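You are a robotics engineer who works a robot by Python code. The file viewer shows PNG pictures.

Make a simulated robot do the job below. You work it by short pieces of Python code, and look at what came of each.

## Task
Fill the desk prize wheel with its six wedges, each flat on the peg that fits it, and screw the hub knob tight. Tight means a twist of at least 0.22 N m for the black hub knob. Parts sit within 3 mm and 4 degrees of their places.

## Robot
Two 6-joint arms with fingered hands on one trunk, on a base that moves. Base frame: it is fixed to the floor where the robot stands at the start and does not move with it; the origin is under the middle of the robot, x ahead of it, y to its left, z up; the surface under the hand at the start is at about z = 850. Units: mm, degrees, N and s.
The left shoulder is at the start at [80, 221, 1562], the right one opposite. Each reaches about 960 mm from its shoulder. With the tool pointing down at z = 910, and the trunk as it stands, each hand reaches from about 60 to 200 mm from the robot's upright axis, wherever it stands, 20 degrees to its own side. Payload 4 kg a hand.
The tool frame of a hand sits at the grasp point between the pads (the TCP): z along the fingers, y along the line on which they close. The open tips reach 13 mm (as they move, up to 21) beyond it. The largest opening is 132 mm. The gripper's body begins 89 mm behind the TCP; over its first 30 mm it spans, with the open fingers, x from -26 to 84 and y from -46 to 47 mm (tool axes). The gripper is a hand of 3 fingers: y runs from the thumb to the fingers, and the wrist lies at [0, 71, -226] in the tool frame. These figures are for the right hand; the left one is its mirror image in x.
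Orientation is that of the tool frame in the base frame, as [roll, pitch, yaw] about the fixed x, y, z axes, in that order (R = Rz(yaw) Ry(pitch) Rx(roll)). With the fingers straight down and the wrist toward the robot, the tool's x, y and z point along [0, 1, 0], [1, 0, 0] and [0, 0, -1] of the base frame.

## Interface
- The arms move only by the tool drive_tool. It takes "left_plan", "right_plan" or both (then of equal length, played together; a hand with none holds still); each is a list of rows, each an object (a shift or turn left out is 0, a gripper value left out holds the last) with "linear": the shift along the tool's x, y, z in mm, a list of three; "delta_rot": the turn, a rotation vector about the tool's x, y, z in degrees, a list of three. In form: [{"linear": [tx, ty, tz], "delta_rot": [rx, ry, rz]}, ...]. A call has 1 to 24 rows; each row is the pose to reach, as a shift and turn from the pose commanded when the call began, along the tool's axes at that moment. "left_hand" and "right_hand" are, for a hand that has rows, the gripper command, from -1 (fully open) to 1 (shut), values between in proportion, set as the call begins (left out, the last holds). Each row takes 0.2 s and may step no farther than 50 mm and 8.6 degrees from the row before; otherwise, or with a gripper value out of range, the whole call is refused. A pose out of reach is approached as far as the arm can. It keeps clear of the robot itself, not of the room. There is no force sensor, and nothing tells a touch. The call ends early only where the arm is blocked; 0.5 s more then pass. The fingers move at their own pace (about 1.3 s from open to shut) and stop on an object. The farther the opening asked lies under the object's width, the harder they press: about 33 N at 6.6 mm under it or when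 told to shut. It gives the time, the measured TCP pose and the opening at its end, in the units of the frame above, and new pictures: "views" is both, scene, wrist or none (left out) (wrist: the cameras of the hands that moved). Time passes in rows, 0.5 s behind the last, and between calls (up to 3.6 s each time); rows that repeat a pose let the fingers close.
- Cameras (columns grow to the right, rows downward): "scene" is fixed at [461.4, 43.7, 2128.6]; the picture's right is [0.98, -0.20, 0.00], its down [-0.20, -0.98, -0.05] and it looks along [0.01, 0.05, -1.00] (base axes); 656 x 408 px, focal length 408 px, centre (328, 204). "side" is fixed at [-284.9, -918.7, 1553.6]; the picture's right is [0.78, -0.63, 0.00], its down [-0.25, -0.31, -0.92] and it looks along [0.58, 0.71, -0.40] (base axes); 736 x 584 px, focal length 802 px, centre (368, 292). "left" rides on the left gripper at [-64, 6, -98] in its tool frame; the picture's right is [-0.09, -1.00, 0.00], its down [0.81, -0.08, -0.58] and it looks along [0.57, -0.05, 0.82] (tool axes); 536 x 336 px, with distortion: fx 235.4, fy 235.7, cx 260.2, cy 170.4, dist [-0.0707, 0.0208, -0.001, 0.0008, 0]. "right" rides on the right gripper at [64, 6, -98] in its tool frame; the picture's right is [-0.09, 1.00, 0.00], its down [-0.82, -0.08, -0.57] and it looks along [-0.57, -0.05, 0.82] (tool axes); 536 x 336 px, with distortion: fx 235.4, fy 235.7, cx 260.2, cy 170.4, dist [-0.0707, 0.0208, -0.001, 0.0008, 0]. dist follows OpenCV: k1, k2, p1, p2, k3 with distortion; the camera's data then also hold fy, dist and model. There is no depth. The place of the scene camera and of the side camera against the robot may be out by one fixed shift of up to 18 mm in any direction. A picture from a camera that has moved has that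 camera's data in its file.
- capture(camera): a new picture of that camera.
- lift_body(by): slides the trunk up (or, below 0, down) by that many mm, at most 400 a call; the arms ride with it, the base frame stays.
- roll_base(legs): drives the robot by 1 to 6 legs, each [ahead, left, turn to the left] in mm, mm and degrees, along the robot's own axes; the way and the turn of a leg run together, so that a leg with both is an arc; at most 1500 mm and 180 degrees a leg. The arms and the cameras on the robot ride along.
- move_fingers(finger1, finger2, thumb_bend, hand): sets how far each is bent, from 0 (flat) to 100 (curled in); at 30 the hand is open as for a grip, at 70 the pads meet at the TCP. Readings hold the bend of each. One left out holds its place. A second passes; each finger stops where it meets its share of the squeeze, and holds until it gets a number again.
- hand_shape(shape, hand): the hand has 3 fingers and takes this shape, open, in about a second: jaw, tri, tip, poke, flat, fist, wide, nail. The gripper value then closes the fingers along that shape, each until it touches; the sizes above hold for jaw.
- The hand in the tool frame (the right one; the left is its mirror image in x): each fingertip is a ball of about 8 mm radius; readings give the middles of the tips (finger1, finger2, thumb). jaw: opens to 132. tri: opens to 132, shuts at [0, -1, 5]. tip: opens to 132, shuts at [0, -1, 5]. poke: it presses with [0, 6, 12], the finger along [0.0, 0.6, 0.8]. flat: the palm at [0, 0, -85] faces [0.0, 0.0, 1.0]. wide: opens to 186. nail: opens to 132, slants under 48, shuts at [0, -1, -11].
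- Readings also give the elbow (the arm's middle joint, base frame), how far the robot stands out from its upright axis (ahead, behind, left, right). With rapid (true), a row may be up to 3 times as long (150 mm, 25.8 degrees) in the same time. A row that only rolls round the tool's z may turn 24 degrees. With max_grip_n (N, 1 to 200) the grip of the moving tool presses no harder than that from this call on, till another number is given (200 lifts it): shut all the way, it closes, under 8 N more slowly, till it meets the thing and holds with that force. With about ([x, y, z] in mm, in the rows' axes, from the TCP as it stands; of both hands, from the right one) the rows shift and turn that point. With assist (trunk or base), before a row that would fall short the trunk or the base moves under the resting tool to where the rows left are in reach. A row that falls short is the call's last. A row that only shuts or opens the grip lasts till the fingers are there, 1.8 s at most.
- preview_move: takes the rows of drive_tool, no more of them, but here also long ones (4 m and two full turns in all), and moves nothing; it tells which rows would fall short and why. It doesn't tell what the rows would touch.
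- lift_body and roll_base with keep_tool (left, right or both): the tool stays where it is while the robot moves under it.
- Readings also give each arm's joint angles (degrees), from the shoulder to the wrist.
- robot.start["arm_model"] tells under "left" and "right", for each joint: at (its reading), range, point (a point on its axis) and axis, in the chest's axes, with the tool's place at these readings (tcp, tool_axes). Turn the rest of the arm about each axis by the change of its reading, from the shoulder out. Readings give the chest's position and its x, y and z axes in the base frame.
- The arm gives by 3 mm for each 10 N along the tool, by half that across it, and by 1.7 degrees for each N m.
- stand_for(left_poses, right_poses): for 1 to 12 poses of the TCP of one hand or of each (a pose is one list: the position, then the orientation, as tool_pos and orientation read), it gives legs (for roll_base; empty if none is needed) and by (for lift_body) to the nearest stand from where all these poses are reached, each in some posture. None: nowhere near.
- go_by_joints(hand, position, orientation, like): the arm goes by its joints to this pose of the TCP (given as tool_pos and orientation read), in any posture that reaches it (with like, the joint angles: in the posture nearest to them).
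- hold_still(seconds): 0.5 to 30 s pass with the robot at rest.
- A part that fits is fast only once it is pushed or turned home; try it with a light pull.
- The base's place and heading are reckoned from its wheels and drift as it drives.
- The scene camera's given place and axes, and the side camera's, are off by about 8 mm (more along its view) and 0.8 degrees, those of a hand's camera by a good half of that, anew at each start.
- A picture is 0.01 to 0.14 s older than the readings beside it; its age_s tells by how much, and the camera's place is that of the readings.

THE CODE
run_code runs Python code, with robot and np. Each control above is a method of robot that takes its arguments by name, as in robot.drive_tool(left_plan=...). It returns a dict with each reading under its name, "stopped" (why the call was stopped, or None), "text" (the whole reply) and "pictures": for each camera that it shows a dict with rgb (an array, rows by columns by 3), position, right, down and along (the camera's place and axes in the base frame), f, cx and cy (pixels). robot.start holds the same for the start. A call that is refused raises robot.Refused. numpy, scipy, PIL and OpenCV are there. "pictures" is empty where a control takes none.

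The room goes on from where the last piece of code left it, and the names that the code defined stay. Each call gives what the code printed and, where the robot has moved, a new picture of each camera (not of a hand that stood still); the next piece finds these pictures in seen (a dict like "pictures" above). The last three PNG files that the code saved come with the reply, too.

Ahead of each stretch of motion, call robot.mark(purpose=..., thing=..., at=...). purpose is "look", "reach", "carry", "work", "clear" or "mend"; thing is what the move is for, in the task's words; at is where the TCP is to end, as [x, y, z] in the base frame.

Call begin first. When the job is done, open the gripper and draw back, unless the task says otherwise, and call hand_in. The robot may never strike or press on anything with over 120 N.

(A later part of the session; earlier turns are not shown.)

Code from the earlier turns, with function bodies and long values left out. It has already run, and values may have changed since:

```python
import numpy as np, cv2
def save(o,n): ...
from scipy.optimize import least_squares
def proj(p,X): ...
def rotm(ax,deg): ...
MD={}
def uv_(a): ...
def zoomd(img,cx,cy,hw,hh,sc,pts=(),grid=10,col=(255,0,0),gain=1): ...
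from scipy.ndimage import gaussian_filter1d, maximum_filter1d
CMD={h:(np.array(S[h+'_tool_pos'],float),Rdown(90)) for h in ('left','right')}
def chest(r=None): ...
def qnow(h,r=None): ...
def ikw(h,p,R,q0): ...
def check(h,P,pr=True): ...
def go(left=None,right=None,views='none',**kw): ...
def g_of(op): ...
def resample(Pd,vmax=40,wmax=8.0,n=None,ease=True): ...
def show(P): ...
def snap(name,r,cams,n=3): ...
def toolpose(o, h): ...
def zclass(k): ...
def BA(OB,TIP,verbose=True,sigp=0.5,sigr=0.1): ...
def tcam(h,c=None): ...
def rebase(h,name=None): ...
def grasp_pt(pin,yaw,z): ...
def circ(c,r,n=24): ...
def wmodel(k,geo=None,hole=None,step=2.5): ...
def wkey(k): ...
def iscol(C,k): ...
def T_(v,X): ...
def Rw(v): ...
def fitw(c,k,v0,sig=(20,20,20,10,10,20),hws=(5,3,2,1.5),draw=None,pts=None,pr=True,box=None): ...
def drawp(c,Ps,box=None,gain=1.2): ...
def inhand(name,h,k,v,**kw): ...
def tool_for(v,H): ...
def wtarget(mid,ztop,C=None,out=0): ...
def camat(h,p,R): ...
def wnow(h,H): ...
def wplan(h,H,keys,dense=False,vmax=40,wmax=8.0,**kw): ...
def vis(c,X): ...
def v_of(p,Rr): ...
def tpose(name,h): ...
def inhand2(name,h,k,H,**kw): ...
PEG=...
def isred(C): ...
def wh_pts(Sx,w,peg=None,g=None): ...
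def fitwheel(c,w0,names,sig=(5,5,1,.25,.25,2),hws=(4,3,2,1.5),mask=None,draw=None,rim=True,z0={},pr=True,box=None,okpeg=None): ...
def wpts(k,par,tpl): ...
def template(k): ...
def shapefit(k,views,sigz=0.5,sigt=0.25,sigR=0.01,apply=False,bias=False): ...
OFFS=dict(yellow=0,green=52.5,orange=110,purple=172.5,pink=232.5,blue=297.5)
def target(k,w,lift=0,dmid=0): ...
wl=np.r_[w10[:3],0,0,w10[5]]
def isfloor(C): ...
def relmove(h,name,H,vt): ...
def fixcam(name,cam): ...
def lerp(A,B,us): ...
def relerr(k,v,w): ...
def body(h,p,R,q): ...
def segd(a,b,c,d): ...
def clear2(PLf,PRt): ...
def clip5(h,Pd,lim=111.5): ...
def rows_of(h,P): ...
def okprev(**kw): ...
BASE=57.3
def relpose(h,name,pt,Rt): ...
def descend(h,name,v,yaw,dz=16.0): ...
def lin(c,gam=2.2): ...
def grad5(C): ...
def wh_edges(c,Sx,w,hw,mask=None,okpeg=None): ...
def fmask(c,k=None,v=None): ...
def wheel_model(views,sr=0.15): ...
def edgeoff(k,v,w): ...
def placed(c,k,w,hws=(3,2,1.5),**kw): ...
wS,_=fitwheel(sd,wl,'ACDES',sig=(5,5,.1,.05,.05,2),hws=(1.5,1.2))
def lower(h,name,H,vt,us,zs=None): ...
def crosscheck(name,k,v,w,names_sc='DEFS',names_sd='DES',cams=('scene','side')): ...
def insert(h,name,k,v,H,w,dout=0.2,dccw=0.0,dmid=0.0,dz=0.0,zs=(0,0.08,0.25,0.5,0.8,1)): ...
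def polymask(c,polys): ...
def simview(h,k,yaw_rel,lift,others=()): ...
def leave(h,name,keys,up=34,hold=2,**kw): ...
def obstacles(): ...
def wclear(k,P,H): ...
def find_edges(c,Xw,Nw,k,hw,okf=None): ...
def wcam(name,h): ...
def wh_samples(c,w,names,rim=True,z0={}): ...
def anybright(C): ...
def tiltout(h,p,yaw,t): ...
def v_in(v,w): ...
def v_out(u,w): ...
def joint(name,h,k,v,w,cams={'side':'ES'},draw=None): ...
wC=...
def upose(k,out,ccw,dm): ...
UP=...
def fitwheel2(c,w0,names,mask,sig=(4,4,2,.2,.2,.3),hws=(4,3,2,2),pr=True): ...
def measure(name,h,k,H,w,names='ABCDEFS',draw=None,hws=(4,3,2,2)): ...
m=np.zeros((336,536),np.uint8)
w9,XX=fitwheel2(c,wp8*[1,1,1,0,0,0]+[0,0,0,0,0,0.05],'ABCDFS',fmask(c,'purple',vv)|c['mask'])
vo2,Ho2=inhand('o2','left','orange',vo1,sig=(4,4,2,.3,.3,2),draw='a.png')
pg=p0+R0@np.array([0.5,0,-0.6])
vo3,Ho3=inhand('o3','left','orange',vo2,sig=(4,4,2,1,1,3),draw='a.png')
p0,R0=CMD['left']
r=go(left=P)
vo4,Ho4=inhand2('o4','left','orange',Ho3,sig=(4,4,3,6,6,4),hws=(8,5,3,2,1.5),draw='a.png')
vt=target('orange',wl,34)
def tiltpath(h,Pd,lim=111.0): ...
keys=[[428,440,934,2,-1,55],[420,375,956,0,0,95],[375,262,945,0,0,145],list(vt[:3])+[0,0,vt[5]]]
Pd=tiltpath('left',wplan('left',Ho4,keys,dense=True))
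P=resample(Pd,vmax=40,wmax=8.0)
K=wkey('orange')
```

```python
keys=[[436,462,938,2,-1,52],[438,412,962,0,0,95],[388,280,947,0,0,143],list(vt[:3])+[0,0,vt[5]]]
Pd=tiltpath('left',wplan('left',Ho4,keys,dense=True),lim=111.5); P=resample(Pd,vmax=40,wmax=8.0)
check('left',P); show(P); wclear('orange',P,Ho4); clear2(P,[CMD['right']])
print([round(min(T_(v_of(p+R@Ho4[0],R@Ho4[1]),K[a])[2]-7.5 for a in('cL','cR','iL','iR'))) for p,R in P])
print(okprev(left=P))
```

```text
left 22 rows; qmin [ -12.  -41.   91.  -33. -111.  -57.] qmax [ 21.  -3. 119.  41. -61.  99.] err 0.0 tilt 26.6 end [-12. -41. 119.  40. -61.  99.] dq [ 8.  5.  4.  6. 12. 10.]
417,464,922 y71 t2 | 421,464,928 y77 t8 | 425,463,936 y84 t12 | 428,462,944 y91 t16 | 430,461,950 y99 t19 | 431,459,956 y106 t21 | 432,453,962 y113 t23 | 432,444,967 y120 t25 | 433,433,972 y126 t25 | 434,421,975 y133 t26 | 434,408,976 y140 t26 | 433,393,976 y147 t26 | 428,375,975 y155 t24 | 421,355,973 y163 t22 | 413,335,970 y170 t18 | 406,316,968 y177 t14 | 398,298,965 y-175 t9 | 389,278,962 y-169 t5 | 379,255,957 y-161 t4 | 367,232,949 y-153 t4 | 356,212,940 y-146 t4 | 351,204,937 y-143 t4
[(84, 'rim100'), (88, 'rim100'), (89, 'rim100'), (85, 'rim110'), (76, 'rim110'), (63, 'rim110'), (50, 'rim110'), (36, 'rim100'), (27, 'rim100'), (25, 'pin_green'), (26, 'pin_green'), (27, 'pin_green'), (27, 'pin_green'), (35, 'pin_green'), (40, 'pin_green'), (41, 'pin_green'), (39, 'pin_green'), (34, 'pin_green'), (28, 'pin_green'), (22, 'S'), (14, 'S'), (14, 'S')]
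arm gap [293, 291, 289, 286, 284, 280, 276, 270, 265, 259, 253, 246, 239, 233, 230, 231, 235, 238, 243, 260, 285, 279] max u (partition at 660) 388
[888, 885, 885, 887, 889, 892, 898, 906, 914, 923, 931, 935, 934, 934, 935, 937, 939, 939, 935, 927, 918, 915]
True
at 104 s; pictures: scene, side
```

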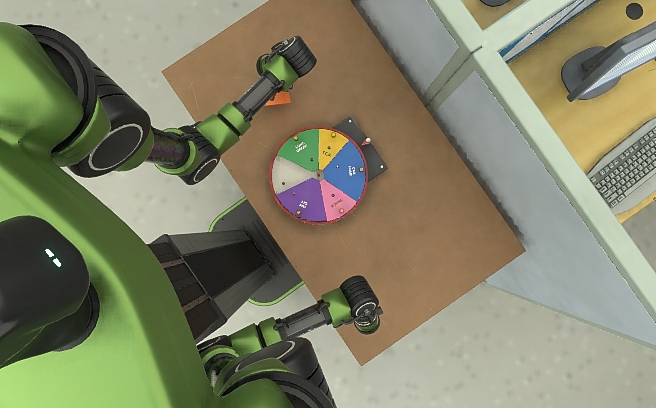

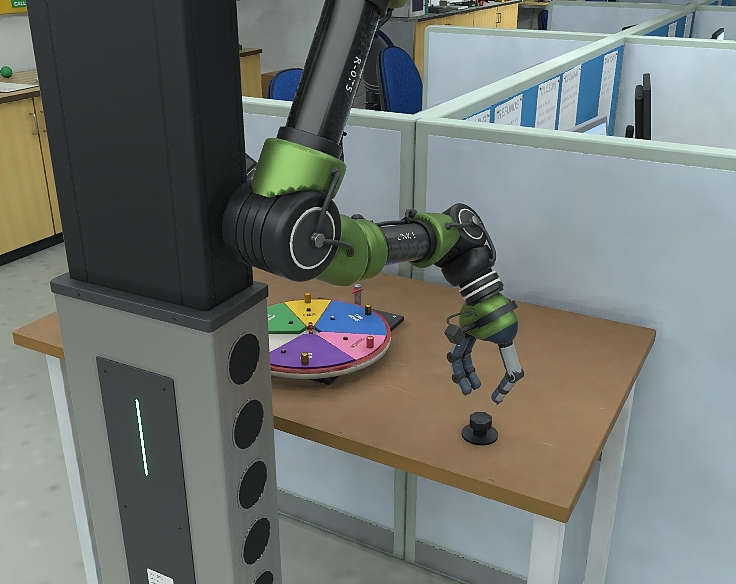

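```python
ok=okprev(left=P+[(P[-1][0]-[0,0,38],P[-1][1])]); print(ok)
if ok:
    robot.mark(purpose='carry',thing='orange wedge',at=P[-1][0].round(1).tolist())
    r=go(left=P)
    print(r['left_fingertips'],r['left_bend'])
    snap('o5',r,['left','side','scene'])
    vo5,Ho5,wo5=measure('o5','left','orange',Ho4,wl,draw='a.png',hws=(8,5,3,2,2))
```

```text
True
left t 109.6 pos [352.7 203.9 937. ] ori [-179.4, 4.6, -144.1] d [ 0.79 -0.16 -0.04] dr [ 0.15 -0.03 -0.16] open 0.6 q [-13.6, -41.1, 0.0, 118.4, 40.1, -60.3, 99.1] stopped None
[[-12.5, 9.9, 4.4], [11.2, 5.2, 3.9], [-0.8, -6.6, 2.7]] [69.0, 72.0, 71.0]
orange pose [348.39 208.33 921.85  -1.12   1.65 167.05] +- [0.17 0.14 0.44 0.63 0.26 0.08] n [32, 35, 22, 3, 7] med [-0.03, -0.02, 0.05, 0.24, -0.02] mad 0.06
  in tool: pin base [ 1.11  5.8  15.  ] normal [-6.53 -0.62] heading 48.99
wheel [475.62 178.42 879.01   0.05  -0.08   1.29] +- [0.4  0.45 0.47 0.18 0.26 0.26] 14 {'green': 6, 'yellow': 0, 'blue': 0, 'pink': 42, 'purple': 70} [[-0.1, 0.1, -0.0], [-0.0, 0.0, 0.0], [-0.0, -0.0, -0.0], [-0.0, -0.1, 0.0], [0.0, 0.6, 0.2]]
  hole-peg [-2.25  4.24] (out 3.13, ccw -3.64) underside: hole 35.6 [37.02 33.89 32.96] dmid -1.56 tilt [1.75 1.14] origin [-2.45  1.29] corner r [142.11 142.71]
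   gap to sector line: cw side inner/outer 0.70 -2.56 | ccw side 3.05 6.33
at 110 s; pictures: scene, left, side, a.png
```

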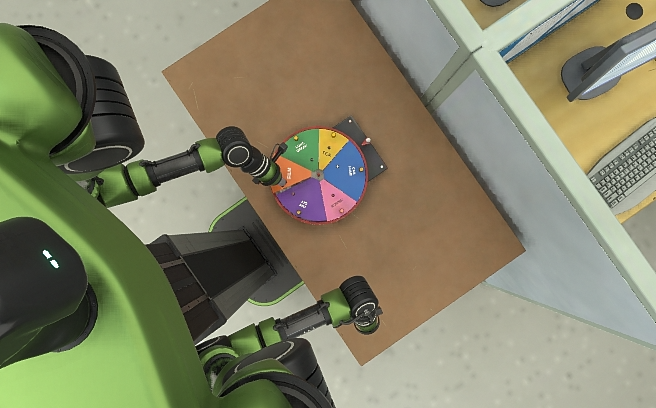

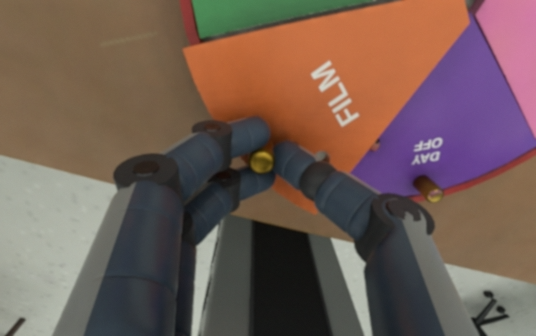

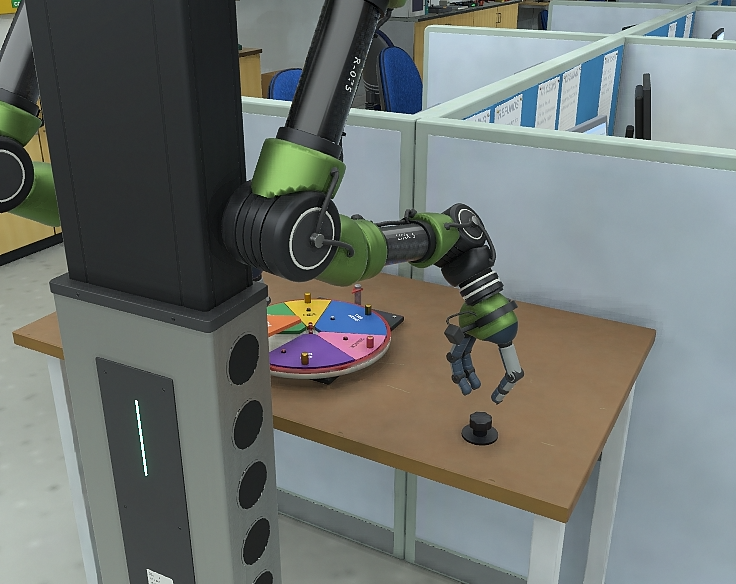

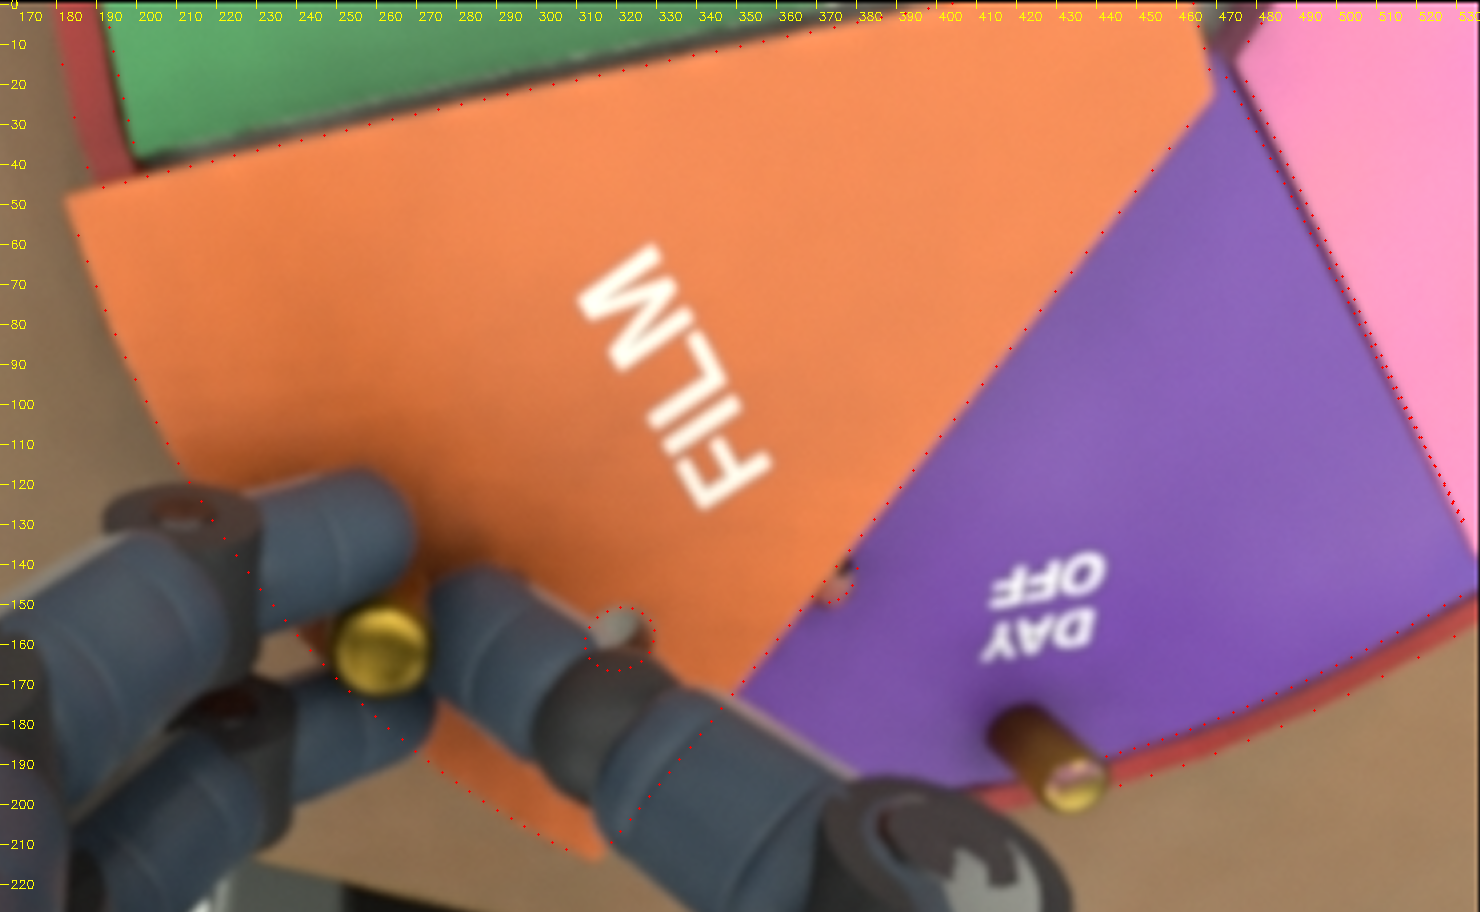

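```python
def bundle(views,ks,sigs,hws=(4,3,2,2),pr=True):
    """views: (cam, w0, pegnames, mask, sig_w, weight); wedge offsets (x,y,dm) shared"""
    MM={k:wmodel(k) for k in ks}; nv=len(views)
    x=np.r_[np.concatenate([v[1] for v in views]),np.zeros(3*len(ks))]; x0=x.copy()
    sg0=np.r_[np.concatenate([v[4] for v in views]),np.concatenate([sigs.get(k,[.35,.35,.2]) for k in ks])]
    def up(x,i): u=UP[ks[i]].copy(); u[[0,1,5]]+=x[6*nv+3*i:6*nv+3*i+3]; return u
    for hw in hws:
        DD=[]
        for j,(c,w0,names,mask,_,wt) in enumerate(views):
            w=x[6*j:6*j+6]; h_=hw if 'dist' in c else min(hw,1.5); c2=dict(c); c2['mask']=mask
            Sx,E,n=wh_edges(c,wh_samples(c,w,names,True,ks),w,h_,mask,anybright); D=[]
            for i,k in enumerate(ks):
                X,N,Lb=MM[k]; v=v_out(up(x,i),w); e,n2,ok=find_edges(c2,T_(v,X),N@Rw(v).T,k,h_); D.append((X[ok],e[ok],n2[ok]))
            DD.append((Sx,E,n,D))
        def f(x):
            r=[2*(x-x0)/sg0]
            for j,((c,w0,names,mask,_,wt),(Sx,E,n,D)) in enumerate(zip(views,DD)):
                w=x[6*j:6*j+6]
                if len(Sx): r.append(wt*((proj(c,wh_pts(Sx,w)[0])-E)*n).sum(1)/np.array([0.5 if s[0]=='rim' else 0.3 for s in Sx]))
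                for i,(X,e,n2) in enumerate(D):
                    if len(X): r.append(wt*((proj(c,T_(v_out(up(x,i),w),X))-e)*n2).sum(1)/0.5)
            return np.concatenate(r)
        s=least_squares(f,x,loss='cauchy',f_scale=max(1.5,hw/1.5)); x=s.x
    U={k:up(x,i) for i,k in enumerate(ks)}; Ws=x[:6*nv].reshape(-1,6)
    if pr:
        for w,d in zip(Ws,DD): print('w',w,len(d[0]),[len(a[0]) for a in d[3]])
        for k in ks: print(k,end=''); relerr(k,U[k],np.zeros(6)); edgeoff(k,U[k],np.zeros(6))
    return U,Ws,DD
c9=wcam('p9','left'); m9=m>0 if m.shape==(336,536) else None
c5=wcam('o5','left'); m5=fmask(c5,'orange',vo5)|c5['mask']
cs=fixcam('o1','side'); cs['gam']=1.4; cc=fixcam('o1','scene'); cc['gam']=1.4
ms=np.zeros((584,736),bool); ms[:,:270]=True
views=[(c9,w9,'ABCDEFS',m9,[4,4,2,.2,.2,.3],1),(c5,wl*[1,1,1,0,0,0]+[0,0,0,0,0,.05],'ABCDES',m5,[4,4,2,.25,.25,.4],1),(cs,wS,'ABCDES',ms,[2,2,.2,.1,.1,.3],1),(cc,wC,'ABCDEFS',None,[2,2,1,.1,.1,.3],1)]
ks=['green','yellow','blue','pink','purple']
U,Ws,DD=bundle(views,ks,{'pink':[2,2,1.5],'purple':[1.5,1.5,1],'blue':[1,1,.7]})
relerr('orange',vo5,Ws[1]); edgeoff('orange',vo5,Ws[1])
save(drawp(c5,[proj(c5,T_(v_out(U[k],Ws[1]),wmodel(k)[0])) for k in ('green','pink','purple')]+[proj(c5,wh_pts(DD[1][0],Ws[1])[0])],box=(160,0,536,230),gain=1.2),'a.png')
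u=proj(cc,wC[:3]); save(drawp(cc,[proj(cc,T_(v_out(U[k],Ws[3]),wmodel(k)[0][::2])) for k in ks],box=np.r_[u-55,u+55].round(),gain=1.1),'b.png')
```

```text
w [474.13 180.24 880.61  -0.1   -0.01   0.18] 97 [62, 36, 32, 64, 112]
w [476.68 179.21 879.7    0.06   0.02   0.23] 14 [40, 0, 0, 42, 68]
w [476.33 181.41 880.61   0.07  -0.05   0.09] 81 [100, 135, 180, 149, 157]
w [474.94 179.79 880.81  -0.01   0.02   0.12] 202 [163, 147, 180, 152, 177]
green  hole-peg [-0.71  0.15] (out 0.38, ccw 0.62) underside: hole 0.0 [0. 0. 0.] dmid -0.51 tilt [0. 0.] origin [-1.12  0.07] corner r [140.92 139.82]
   gap to sector line: cw side inner/outer 1.69 0.61 | ccw side 0.29 1.37
yellow  hole-peg [ 0.09 -0.12] (out -0.05, ccw -0.14) underside: hole 0.0 [0. 0. 0.] dmid 0.04 tilt [0. 0.] origin [ 0.13 -0.15] corner r [139.88 140.01]
   gap to sector line: cw side inner/outer 0.56 0.64 | ccw side 0.89 0.82
blue  hole-peg [ 0.52 -0.73] (out 0.59, ccw -0.68) underside: hole 0.0 [0. 0. 0.] dmid 0.09 tilt [0. 0.] origin [ 0.6  -0.86] corner r [139.96 141.04]
   gap to sector line: cw side inner/outer 0.65 0.84 | ccw side 1.76 1.57
pink  hole-peg [ 0.39 -0.53] (out 0.64, ccw 0.19) underside: hole 0.0 [0. 0. 0.] dmid 1.20 tilt [0. 0.] origin [-0.94 -1.03] corner r [140.11 141.05]
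   gap to sector line: cw side inner/outer 0.26 2.78 | ccw side 1.74 -0.78
purple  hole-peg [1.29 0.78] (out -1.43, ccw 0.48) underside: hole 0.0 [0. 0. 0.] dmid 1.42 tilt [0. 0.] origin [0.27 2.32] corner r [137.67 139.19]
   gap to sector line: cw side inner/outer -0.98 2.01 | ccw side 0.11 -2.89
  hole-peg [-3.4   1.41] (out 3.63, ccw -0.63) underside: hole 34.7 [36.09 33.   32.23] dmid -0.50 tilt [1.63 1.18] origin [-3.61  0.46] corner r [143.38 143.13]
   gap to sector line: cw side inner/outer 2.43 1.39 | ccw side 2.13 3.18
at 110 s; pictures: a.png, b.png
```

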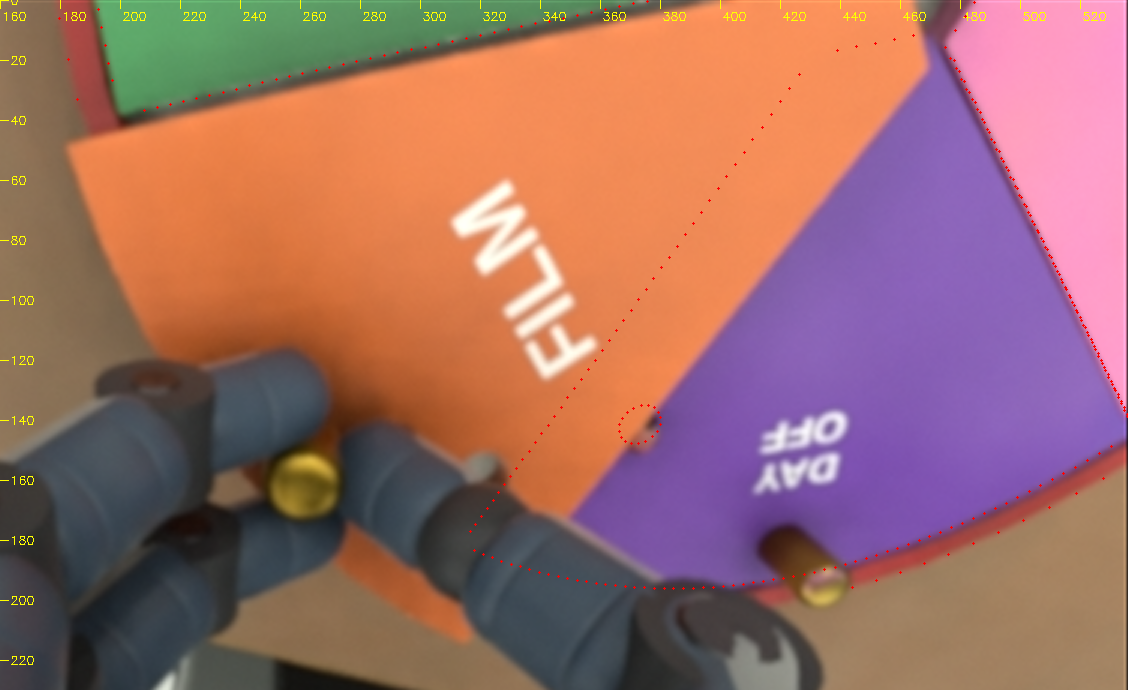

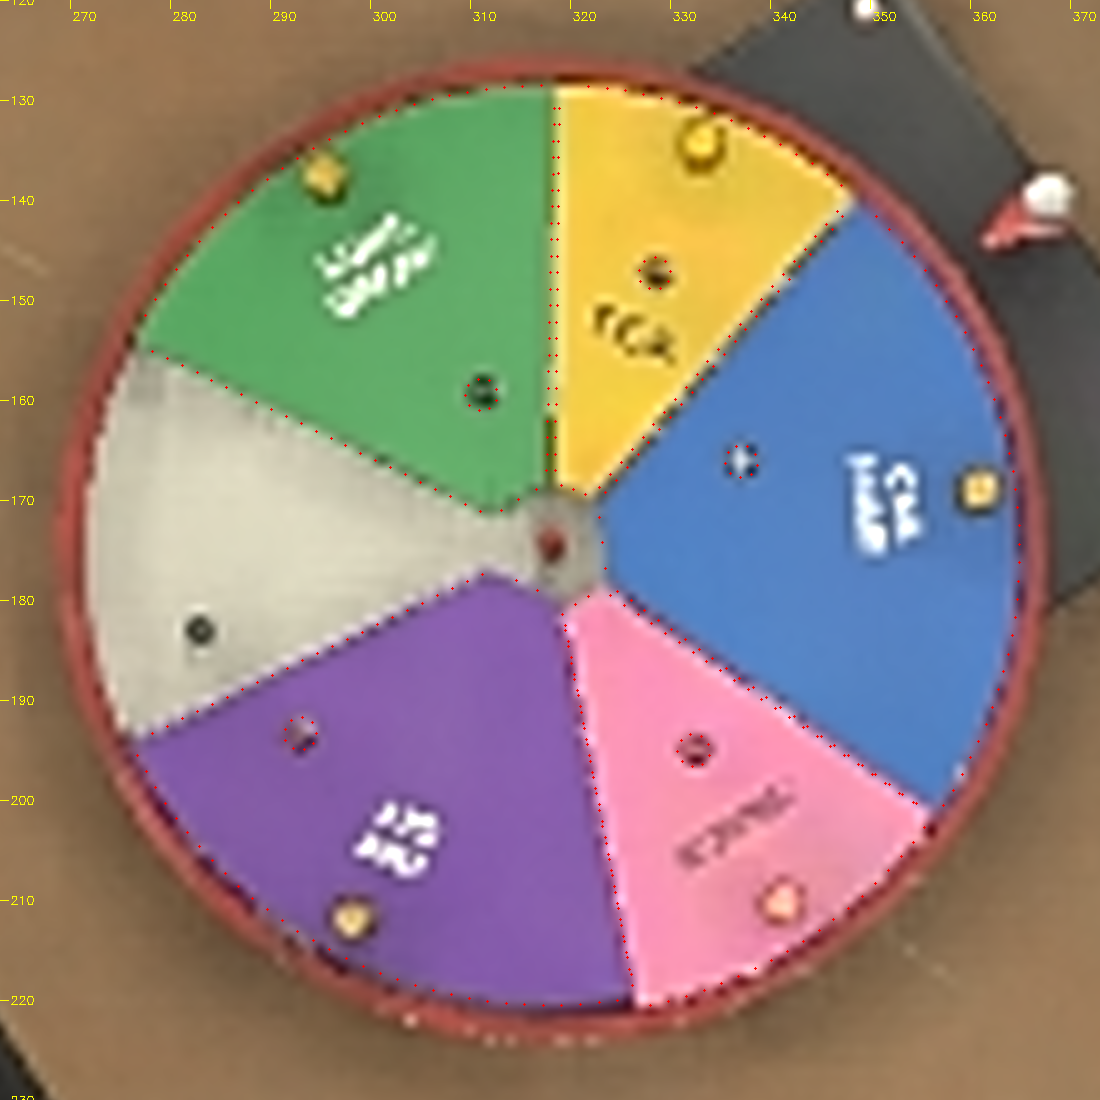

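```python
UP.update(U)
def ttarget(k,w,lift,dout=0,dccw=0,dmid=0,tilt=0):
    t=target(k,w,lift,dmid); m=BASE+OFFS[k]+w[5]; t[:2]+=dout*uv_(m)+dccw*uv_(m+90)
    hp=T_(t,wkey(k)['hole'])-[0,0,3.75]; Rt=rotm(np.r_[uv_(m+90),0],tilt)   # outer end down, tip up
    return v_of(hp+Rt@(t[:3]-hp),Rt@Rw(t))
wo5=Ws[1].copy(); wv=wo5*[1,1,1,0,0,1]
tt=ttarget('orange',wv,0,0.2,-0.2,0.3); relerr('orange',tt,wv); edgeoff('orange',tt,wv)
tt=ttarget('orange',wv,16,0.2,-0.2,0.3,2.5); relerr('orange',tt,wv)
P=lower('left','o5',Ho5,tt,(0.45,0.85,1,1),(0.2,0.55,0.88,1))
if okprev(left=P):
    robot.mark(purpose='carry',thing='orange wedge',at=P[-1][0].round(1).tolist())
    r=go(left=P)
    snap('o6',r,['left','side','scene'])
    vo6,Ho6,wo6=measure('o6','left','orange',Ho5,wo5,draw='a.png',hws=(5,3,2,2))
```

```text
hole-peg [-0.15  0.24] (out 0.20, ccw -0.20) underside: hole 0.0 [0. 0. 0.] dmid 0.30 tilt [0. 0.] origin [-0.34  0.8 ] corner r [140.17 140.76]
   gap to sector line: cw side inner/outer 0.43 1.06 | ccw side 1.50 0.87
  hole-peg [-0.31  0.28] (out 0.36, ccw -0.20) underside: hole 16.0 [15.03 15.   19.79] dmid 0.30 tilt [-2.44  0.55] origin [-0.6   0.85] corner r [140.3  140.89]
move [  1.67  -1.43 -19.52] [ 0.58 -4.07  0.81]
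left t 110.7 pos [352.7 200.3 917.5] ori [-177.3, 8.1, -142.9] d [-0.89 -2.33 -0.02] dr [-0.02 -0.01 -0.  ] open 0.5 q [-15.1, -42.2, 0.0, 114.6, 43.8, -51.9, 94.0] stopped None
orange pose [349.98 205.47 903.07  -0.11  -2.24 168.11] +- [0.13 0.13 0.44 0.59 0.26 0.07] n [32, 35, 22, 3, 7] med [-0.03, -0.0, 0.02, 0.14, 0.05] mad 0.06
  in tool: pin base [ 1.1   5.7  14.72] normal [-6.4  -1.19] heading 48.91
wheel [476.64 178.49 879.55  -0.17  -0.06   0.24] +- [0.21 0.27 0.38 0.19 0.22 0.13] 16 {'green': 23, 'yellow': 0, 'blue': 0, 'pink': 34, 'purple': 73} [[-0.0, -0.1, -0.0], [0.0, -0.0, 0.0], [0.0, -0.0, -0.0], [0.0, 0.1, -0.1], [-0.0, -0.5, 1.0]]
  hole-peg [-1.19 -0.53] (out 1.04, ccw 0.78) underside: hole 16.8 [15.74 16.77 20.23] dmid 0.56 tilt [-2.18 -0.05] origin [-1.47  0.54] corner r [141.23 141.44]
   gap to sector line: cw side inner/outer 1.41 2.57 | ccw side 1.39 0.17
at 111 s; pictures: scene, left, side, a.png
```

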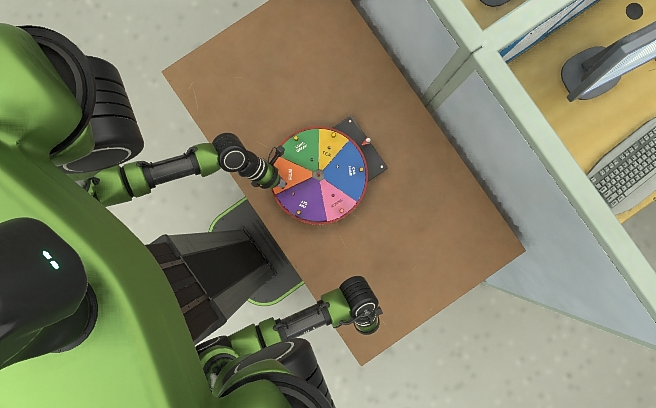

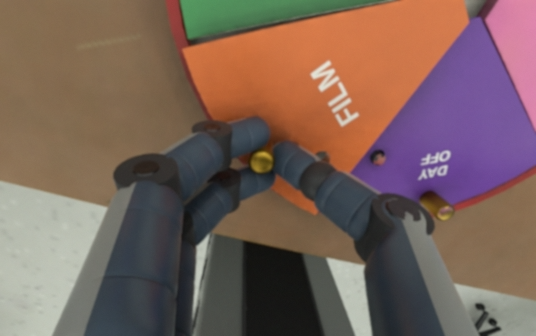

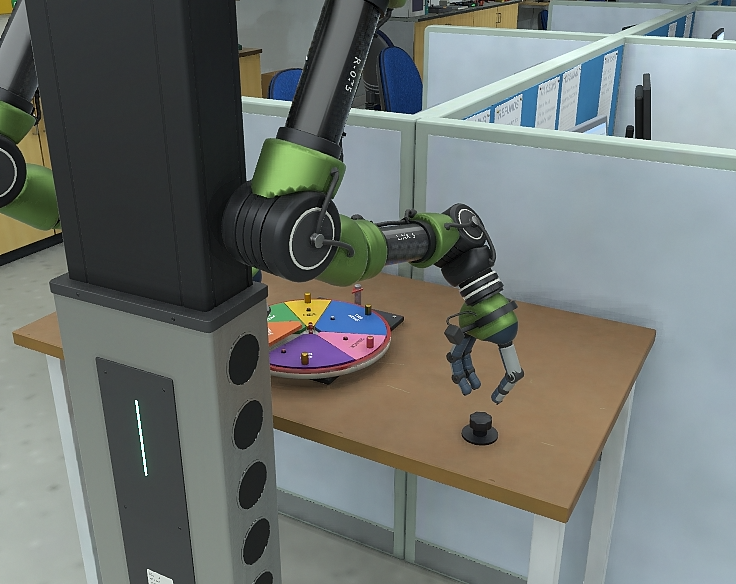

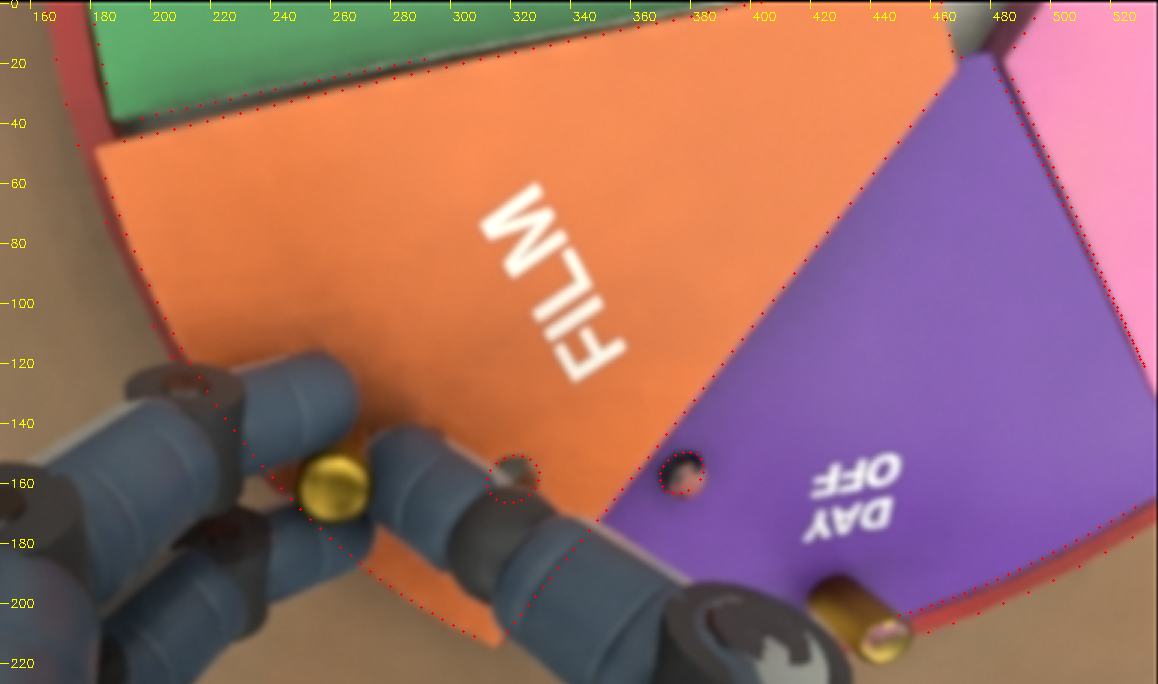

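```python
c6=wcam('o6','left'); m6=fmask(c6,'orange',vo6)|c6['mask']
views6=views+[(c6,wo6,'ABCDES',m6,[4,4,2,.25,.25,.4],1)]
U6,Ws6,DD6=bundle(views6,ks,{'pink':[2,2,1.5],'purple':[1.5,1.5,1],'blue':[1,1,.7]},hws=(2.5,2,2))
print('orange by wrist'); relerr('orange',vo6,Ws6[4]); edgeoff('orange',vo6,Ws6[4])
u6=v_in(vo6,Ws6[4])
for cam,ww in (('side',Ws6[2]),('scene',Ws6[3])):
    c_=fixcam('o6',cam); c_['gam']=1.4
    v_,_=fitw(c_,'orange',v_out(u6,ww),sig=(2,2,.6,.4,.4,.6),hws=(1.5,1.2)); relerr('orange',v_,ww); edgeoff('orange',v_,ww)
c_=fixcam('o6','side'); c2_=fixcam('o6','scene')
a=zoomd(c_,295,335,35,22,14,[proj(c_,T_(v_out(u6,Ws6[2]),wmodel('orange')[0]))]); b=zoomd(c2_,298,175,35,22,14,[proj(c2_,T_(v_out(u6,Ws6[3]),wmodel('orange')[0]))])
save(np.vstack([a,b]),'a.png')
save(zoomd(c6,350,158,45,25,16,[proj(c6,T_(vo6,wmodel('orange')[0])),proj(c6,[Ws6[4][:3]+Rw(Ws6[4])@np.r_[PEG[k][0]*uv_(PEG[k][1])+3.2*uv_(a),12.4] for k in 'EF' for a in range(0,360,20)])],gain=1.6),'b.png')
```

```text
w [474.16 180.23 880.67  -0.11  -0.02   0.19] 98 [62, 36, 32, 65, 114]
w [475.72 178.4  878.88   0.07   0.01   0.34] 13 [5, 0, 0, 29, 59]
w [476.35 181.4  880.62   0.07  -0.05   0.12] 82 [100, 135, 180, 148, 157]
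w [474.96 179.81 880.9   -0.     0.02   0.14] 201 [163, 147, 180, 152, 177]
w [476.71 178.39 879.91   0.05  -0.13   0.25] 14 [21, 0, 0, 34, 67]
green  hole-peg [-0.77  0.1 ] (out 0.36, ccw 0.69) underside: hole 0.0 [0. 0. 0.] dmid -0.55 tilt [0. 0.] origin [-1.21  0.02] corner r [140.96 139.75]
   gap to sector line: cw side inner/outer 1.75 0.59 | ccw side 0.21 1.37
yellow  hole-peg [ 0.07 -0.12] (out -0.07, ccw -0.13) underside: hole 0.0 [0. 0. 0.] dmid 0.04 tilt [0. 0.] origin [ 0.11 -0.16] corner r [139.87 139.99]
   gap to sector line: cw side inner/outer 0.57 0.65 | ccw side 0.88 0.80
blue  hole-peg [ 0.45 -0.79] (out 0.52, ccw -0.75) underside: hole 0.0 [0. 0. 0.] dmid 0.13 tilt [0. 0.] origin [ 0.53 -0.95] corner r [139.86 141.06]
   gap to sector line: cw side inner/outer 0.55 0.81 | ccw side 1.79 1.52
pink  hole-peg [ 0.31 -0.53] (out 0.61, ccw 0.11) underside: hole 0.0 [0. 0. 0.] dmid 1.24 tilt [0. 0.] origin [-1.08 -1.05] corner r [140.03 141.08]
   gap to sector line: cw side inner/outer 0.14 2.76 | ccw side 1.84 -0.78
purple  hole-peg [1.27 0.81] (out -1.43, ccw 0.45) underside: hole 0.0 [0. 0. 0.] dmid 1.41 tilt [0. 0.] origin [0.26 2.34] corner r [137.66 139.2 ]
   gap to sector line: cw side inner/outer -1.00 1.98 | ccw side 0.13 -2.85
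orange by wrist
  hole-peg [-1.22 -0.31] (out 1.12, ccw 0.57) underside: hole 16.6 [15.67 16.23 19.91] dmid 0.56 tilt [-2.1   0.17] origin [-1.5   0.76] corner r [141.22 141.59]
   gap to sector line: cw side inner/outer 1.25 2.41 | ccw side 1.61 0.40
orange pose [350.97 208.44 903.97   0.05  -2.31 168.1 ] +- [1.58 1.4  0.56 0.66 0.62 0.69] n [31, 21, 0, 2, 0] med [-0.05, -0.05, None, 0.19, None] mad 0.09
  hole-peg [ 0.1  -0.61] (out -0.23, ccw 0.57) underside: hole 16.6 [15.5  16.42 20.13] dmid 0.67 tilt [-2.26  0.02] origin [-0.2   0.68] corner r [139.94 140.49]
   gap to sector line: cw side inner/outer 0.56 1.95 | ccw side 1.22 -0.24
orange pose [348.82 206.15 904.34  -0.18  -2.1  168.3 ] +- [0.47 0.44 0.6  0.4  0.41 0.44] n [46, 44, 12, 5, 6] med [-0.02, -0.03, 0.19, 0.12, 0.97] mad 0.12
  hole-peg [-0.59 -1.24] (out 0.31, ccw 1.34) underside: hole 16.6 [15.68 16.2  19.94] dmid 0.86 tilt [-2.12  0.18] origin [-0.9  0.4] corner r [140.7  140.89]
   gap to sector line: cw side inner/outer 1.27 3.06 | ccw side 1.04 -0.82
at 111 s; pictures: a.png, b.png
```

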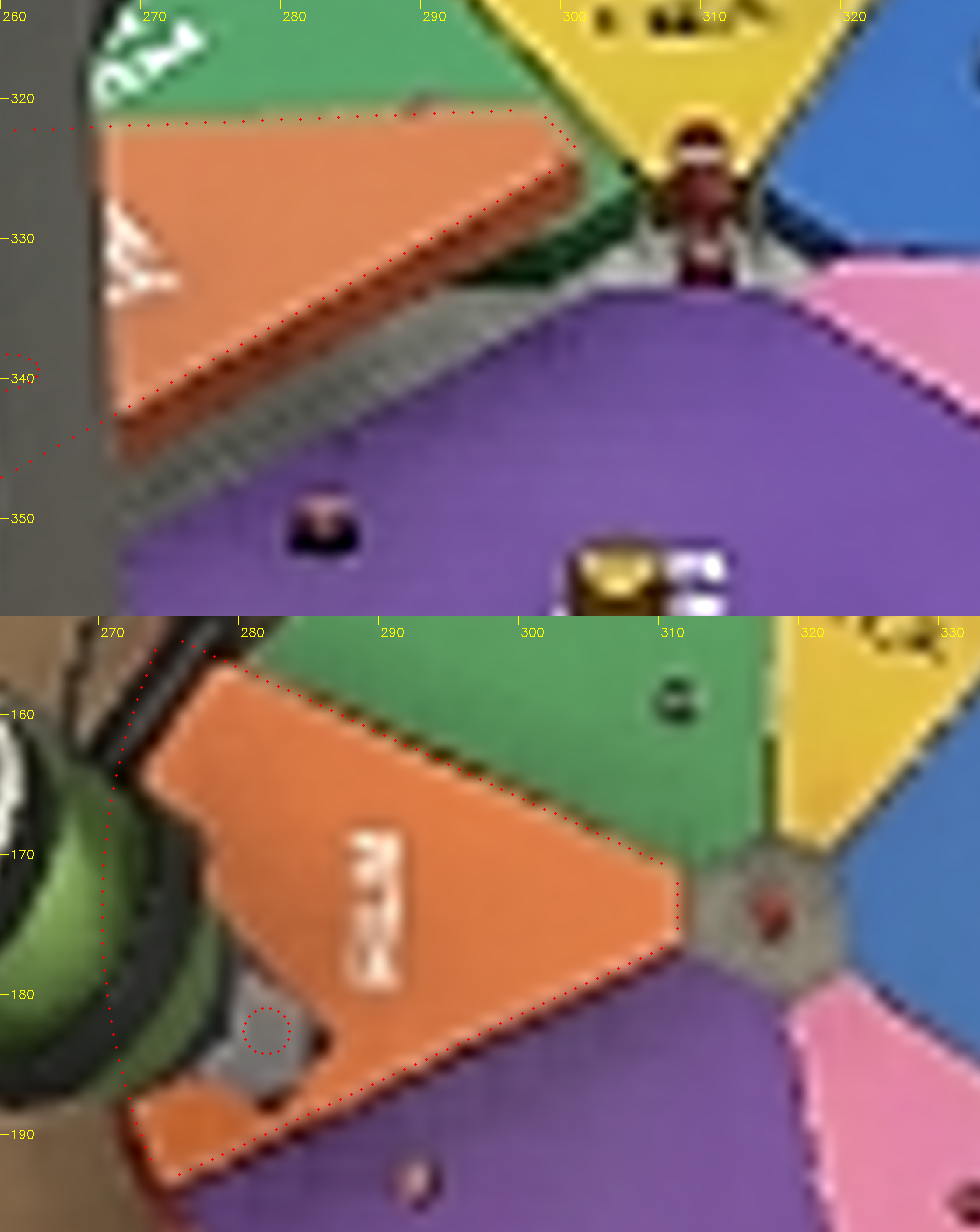

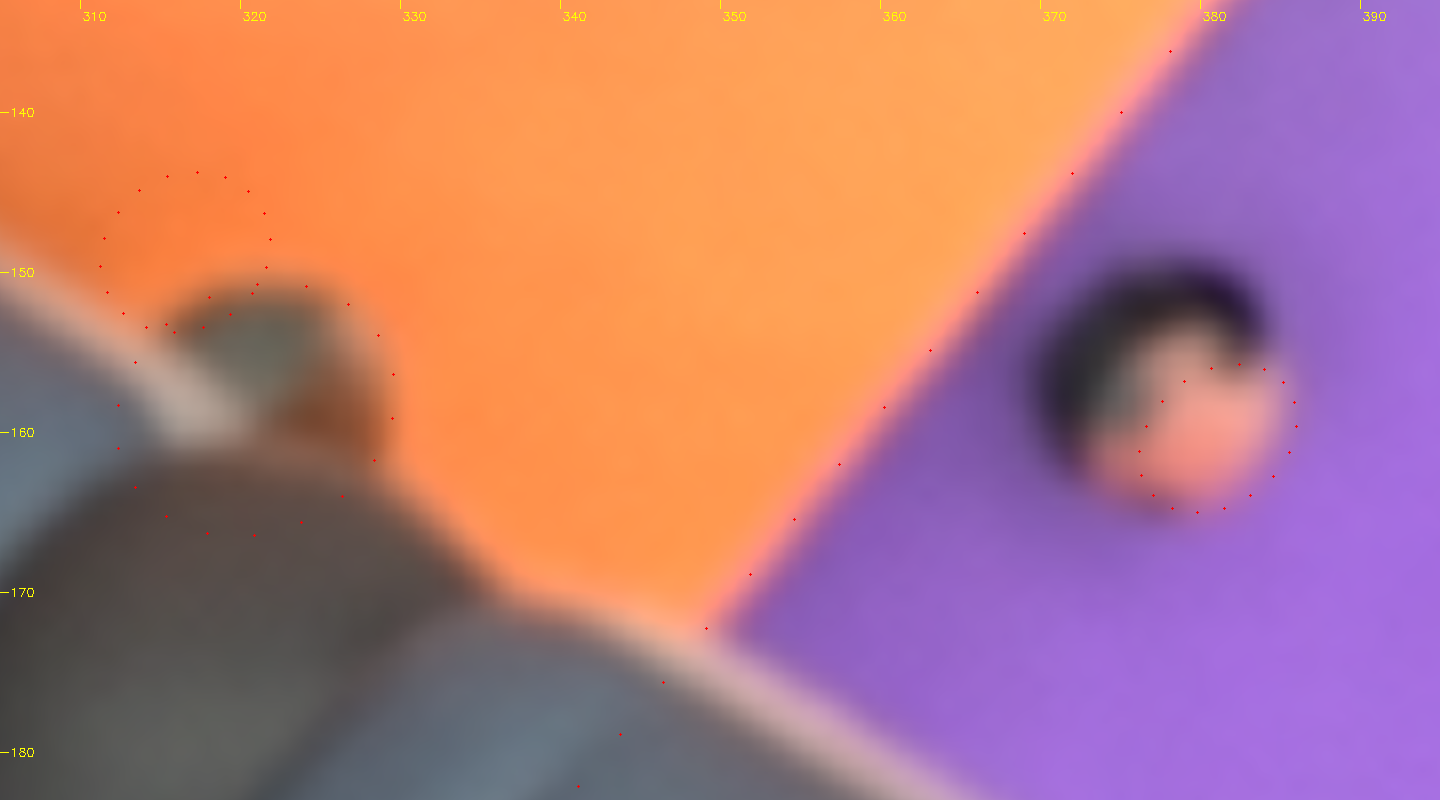

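```python
UP.update(U6); wo6=Ws6[4].copy(); wv=wo6*[1,1,1,0,0,1]
tt=ttarget('orange',wv,8.0,0.45,-0.35,0.25,2.6)
P=lower('left','o6',Ho6,tt,(0.8,1,1,1),(0.1,0.35,0.72,1))
robot.mark(purpose='carry',thing='orange wedge',at=P[-1][0].round(1).tolist())
r=go(left=P)
snap('o7',r,['left','side','scene'])
def omeasure(name,H,w,draw='a.png'):
    c=wcam(name,'left'); v,H=inhand2(name,'left','orange',H,hws=(4,3,2,2)); mk=fmask(c,'orange',v)|c['mask']
    tight={k:[.1,.1,.05] for k in ks}
    _,W_,D_=bundle([(c,w,'ABCDES',mk,[4,4,2,.2,.2,.4],1)],ks,tight,hws=(3,2,2),pr=False); w=W_[0]; print('wheel',w,[len(a[0]) for a in D_[0][3]])
    relerr('orange',v,w); edgeoff('orange',v,w); u=v_in(v,w)
    for cam,ww in (('side',Ws6[2]),('scene',Ws6[3])):
        c_=fixcam(name,cam); c_['gam']=1.4
        v_,_=fitw(c_,'orange',v_out(u,ww),sig=(2,2,.6,.4,.4,.6),hws=(1.5,1.2),pr=False); print(cam,end=''); relerr('orange',v_,ww); edgeoff('orange',v_,ww)
    save(drawp(c,[proj(c,T_(v,wmodel('orange')[0]))]+[proj(c,T_(v_out(UP[k],w),wmodel(k)[0])) for k in ('green','purple')],box=(160,0,536,230),gain=1.2),draw)
    c_=fixcam(name,'side'); save(zoomd(c_,300,338,40,24,16),'b.png')
    return v,H,w
vo7,Ho7,wo7=omeasure('o7',Ho6,wo6)
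```

```text
move [ 0.81  1.01 -8.67] [-0.44 -0.3  -0.32]
left t 111.9 pos [352.5 202.9 909.8] ori [-177.1, 7.8, -143.3] d [-1.9  -0.74  0.94] dr [ 0.08  0.42 -0.11] open 0.5 q [-12.5, -41.4, 0.0, 112.8, 45.5, -53.4, 90.4] stopped None
orange pose [349.37 207.62 894.53  -1.13  -2.5  168.22] +- [0.12 0.11 0.39 0.53 0.25 0.08] n [33, 34, 22, 2, 8] med [-0.03, -0.01, 0.03, 0.16, 0.18] mad 0.07
  in tool: pin base [ 1.17  5.62 14.85] normal [-6.44 -0.55] heading 48.33
wheel [475.83 179.01 880.69   0.13  -0.67   0.13] [12, 0, 0, 20, 46]
  hole-peg [-0.76  1.05] (out 0.98, ccw -0.85) underside: hole 9.0 [ 8.67  6.9  11.8 ] dmid 0.82 tilt [-1.82  1.27] origin [-1.04  2.59] corner r [140.42 142.28]
   gap to sector line: cw side inner/outer -0.39 1.29 | ccw side 3.22 1.49
side  hole-peg [-0.19  0.67] (out 0.33, ccw -0.61) underside: hole 8.6 [ 7.76  7.79 12.07] dmid 0.91 tilt [-2.2   0.45] origin [-0.5   2.38] corner r [139.89 141.75]
   gap to sector line: cw side inner/outer -0.53 1.35 | ccw side 2.88 0.93
scene  hole-peg [-0.47  0.46] (out 0.56, ccw -0.35) underside: hole 9.0 [ 8.65  6.84 11.8 ] dmid 0.83 tilt [-1.83  1.3 ] origin [-0.75  2.03] corner r [140.25 141.71]
   gap to sector line: cw side inner/outer -0.13 1.59 | ccw side 2.61 0.84
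at 112 s; pictures: scene, left, side, a.png, b.png
```

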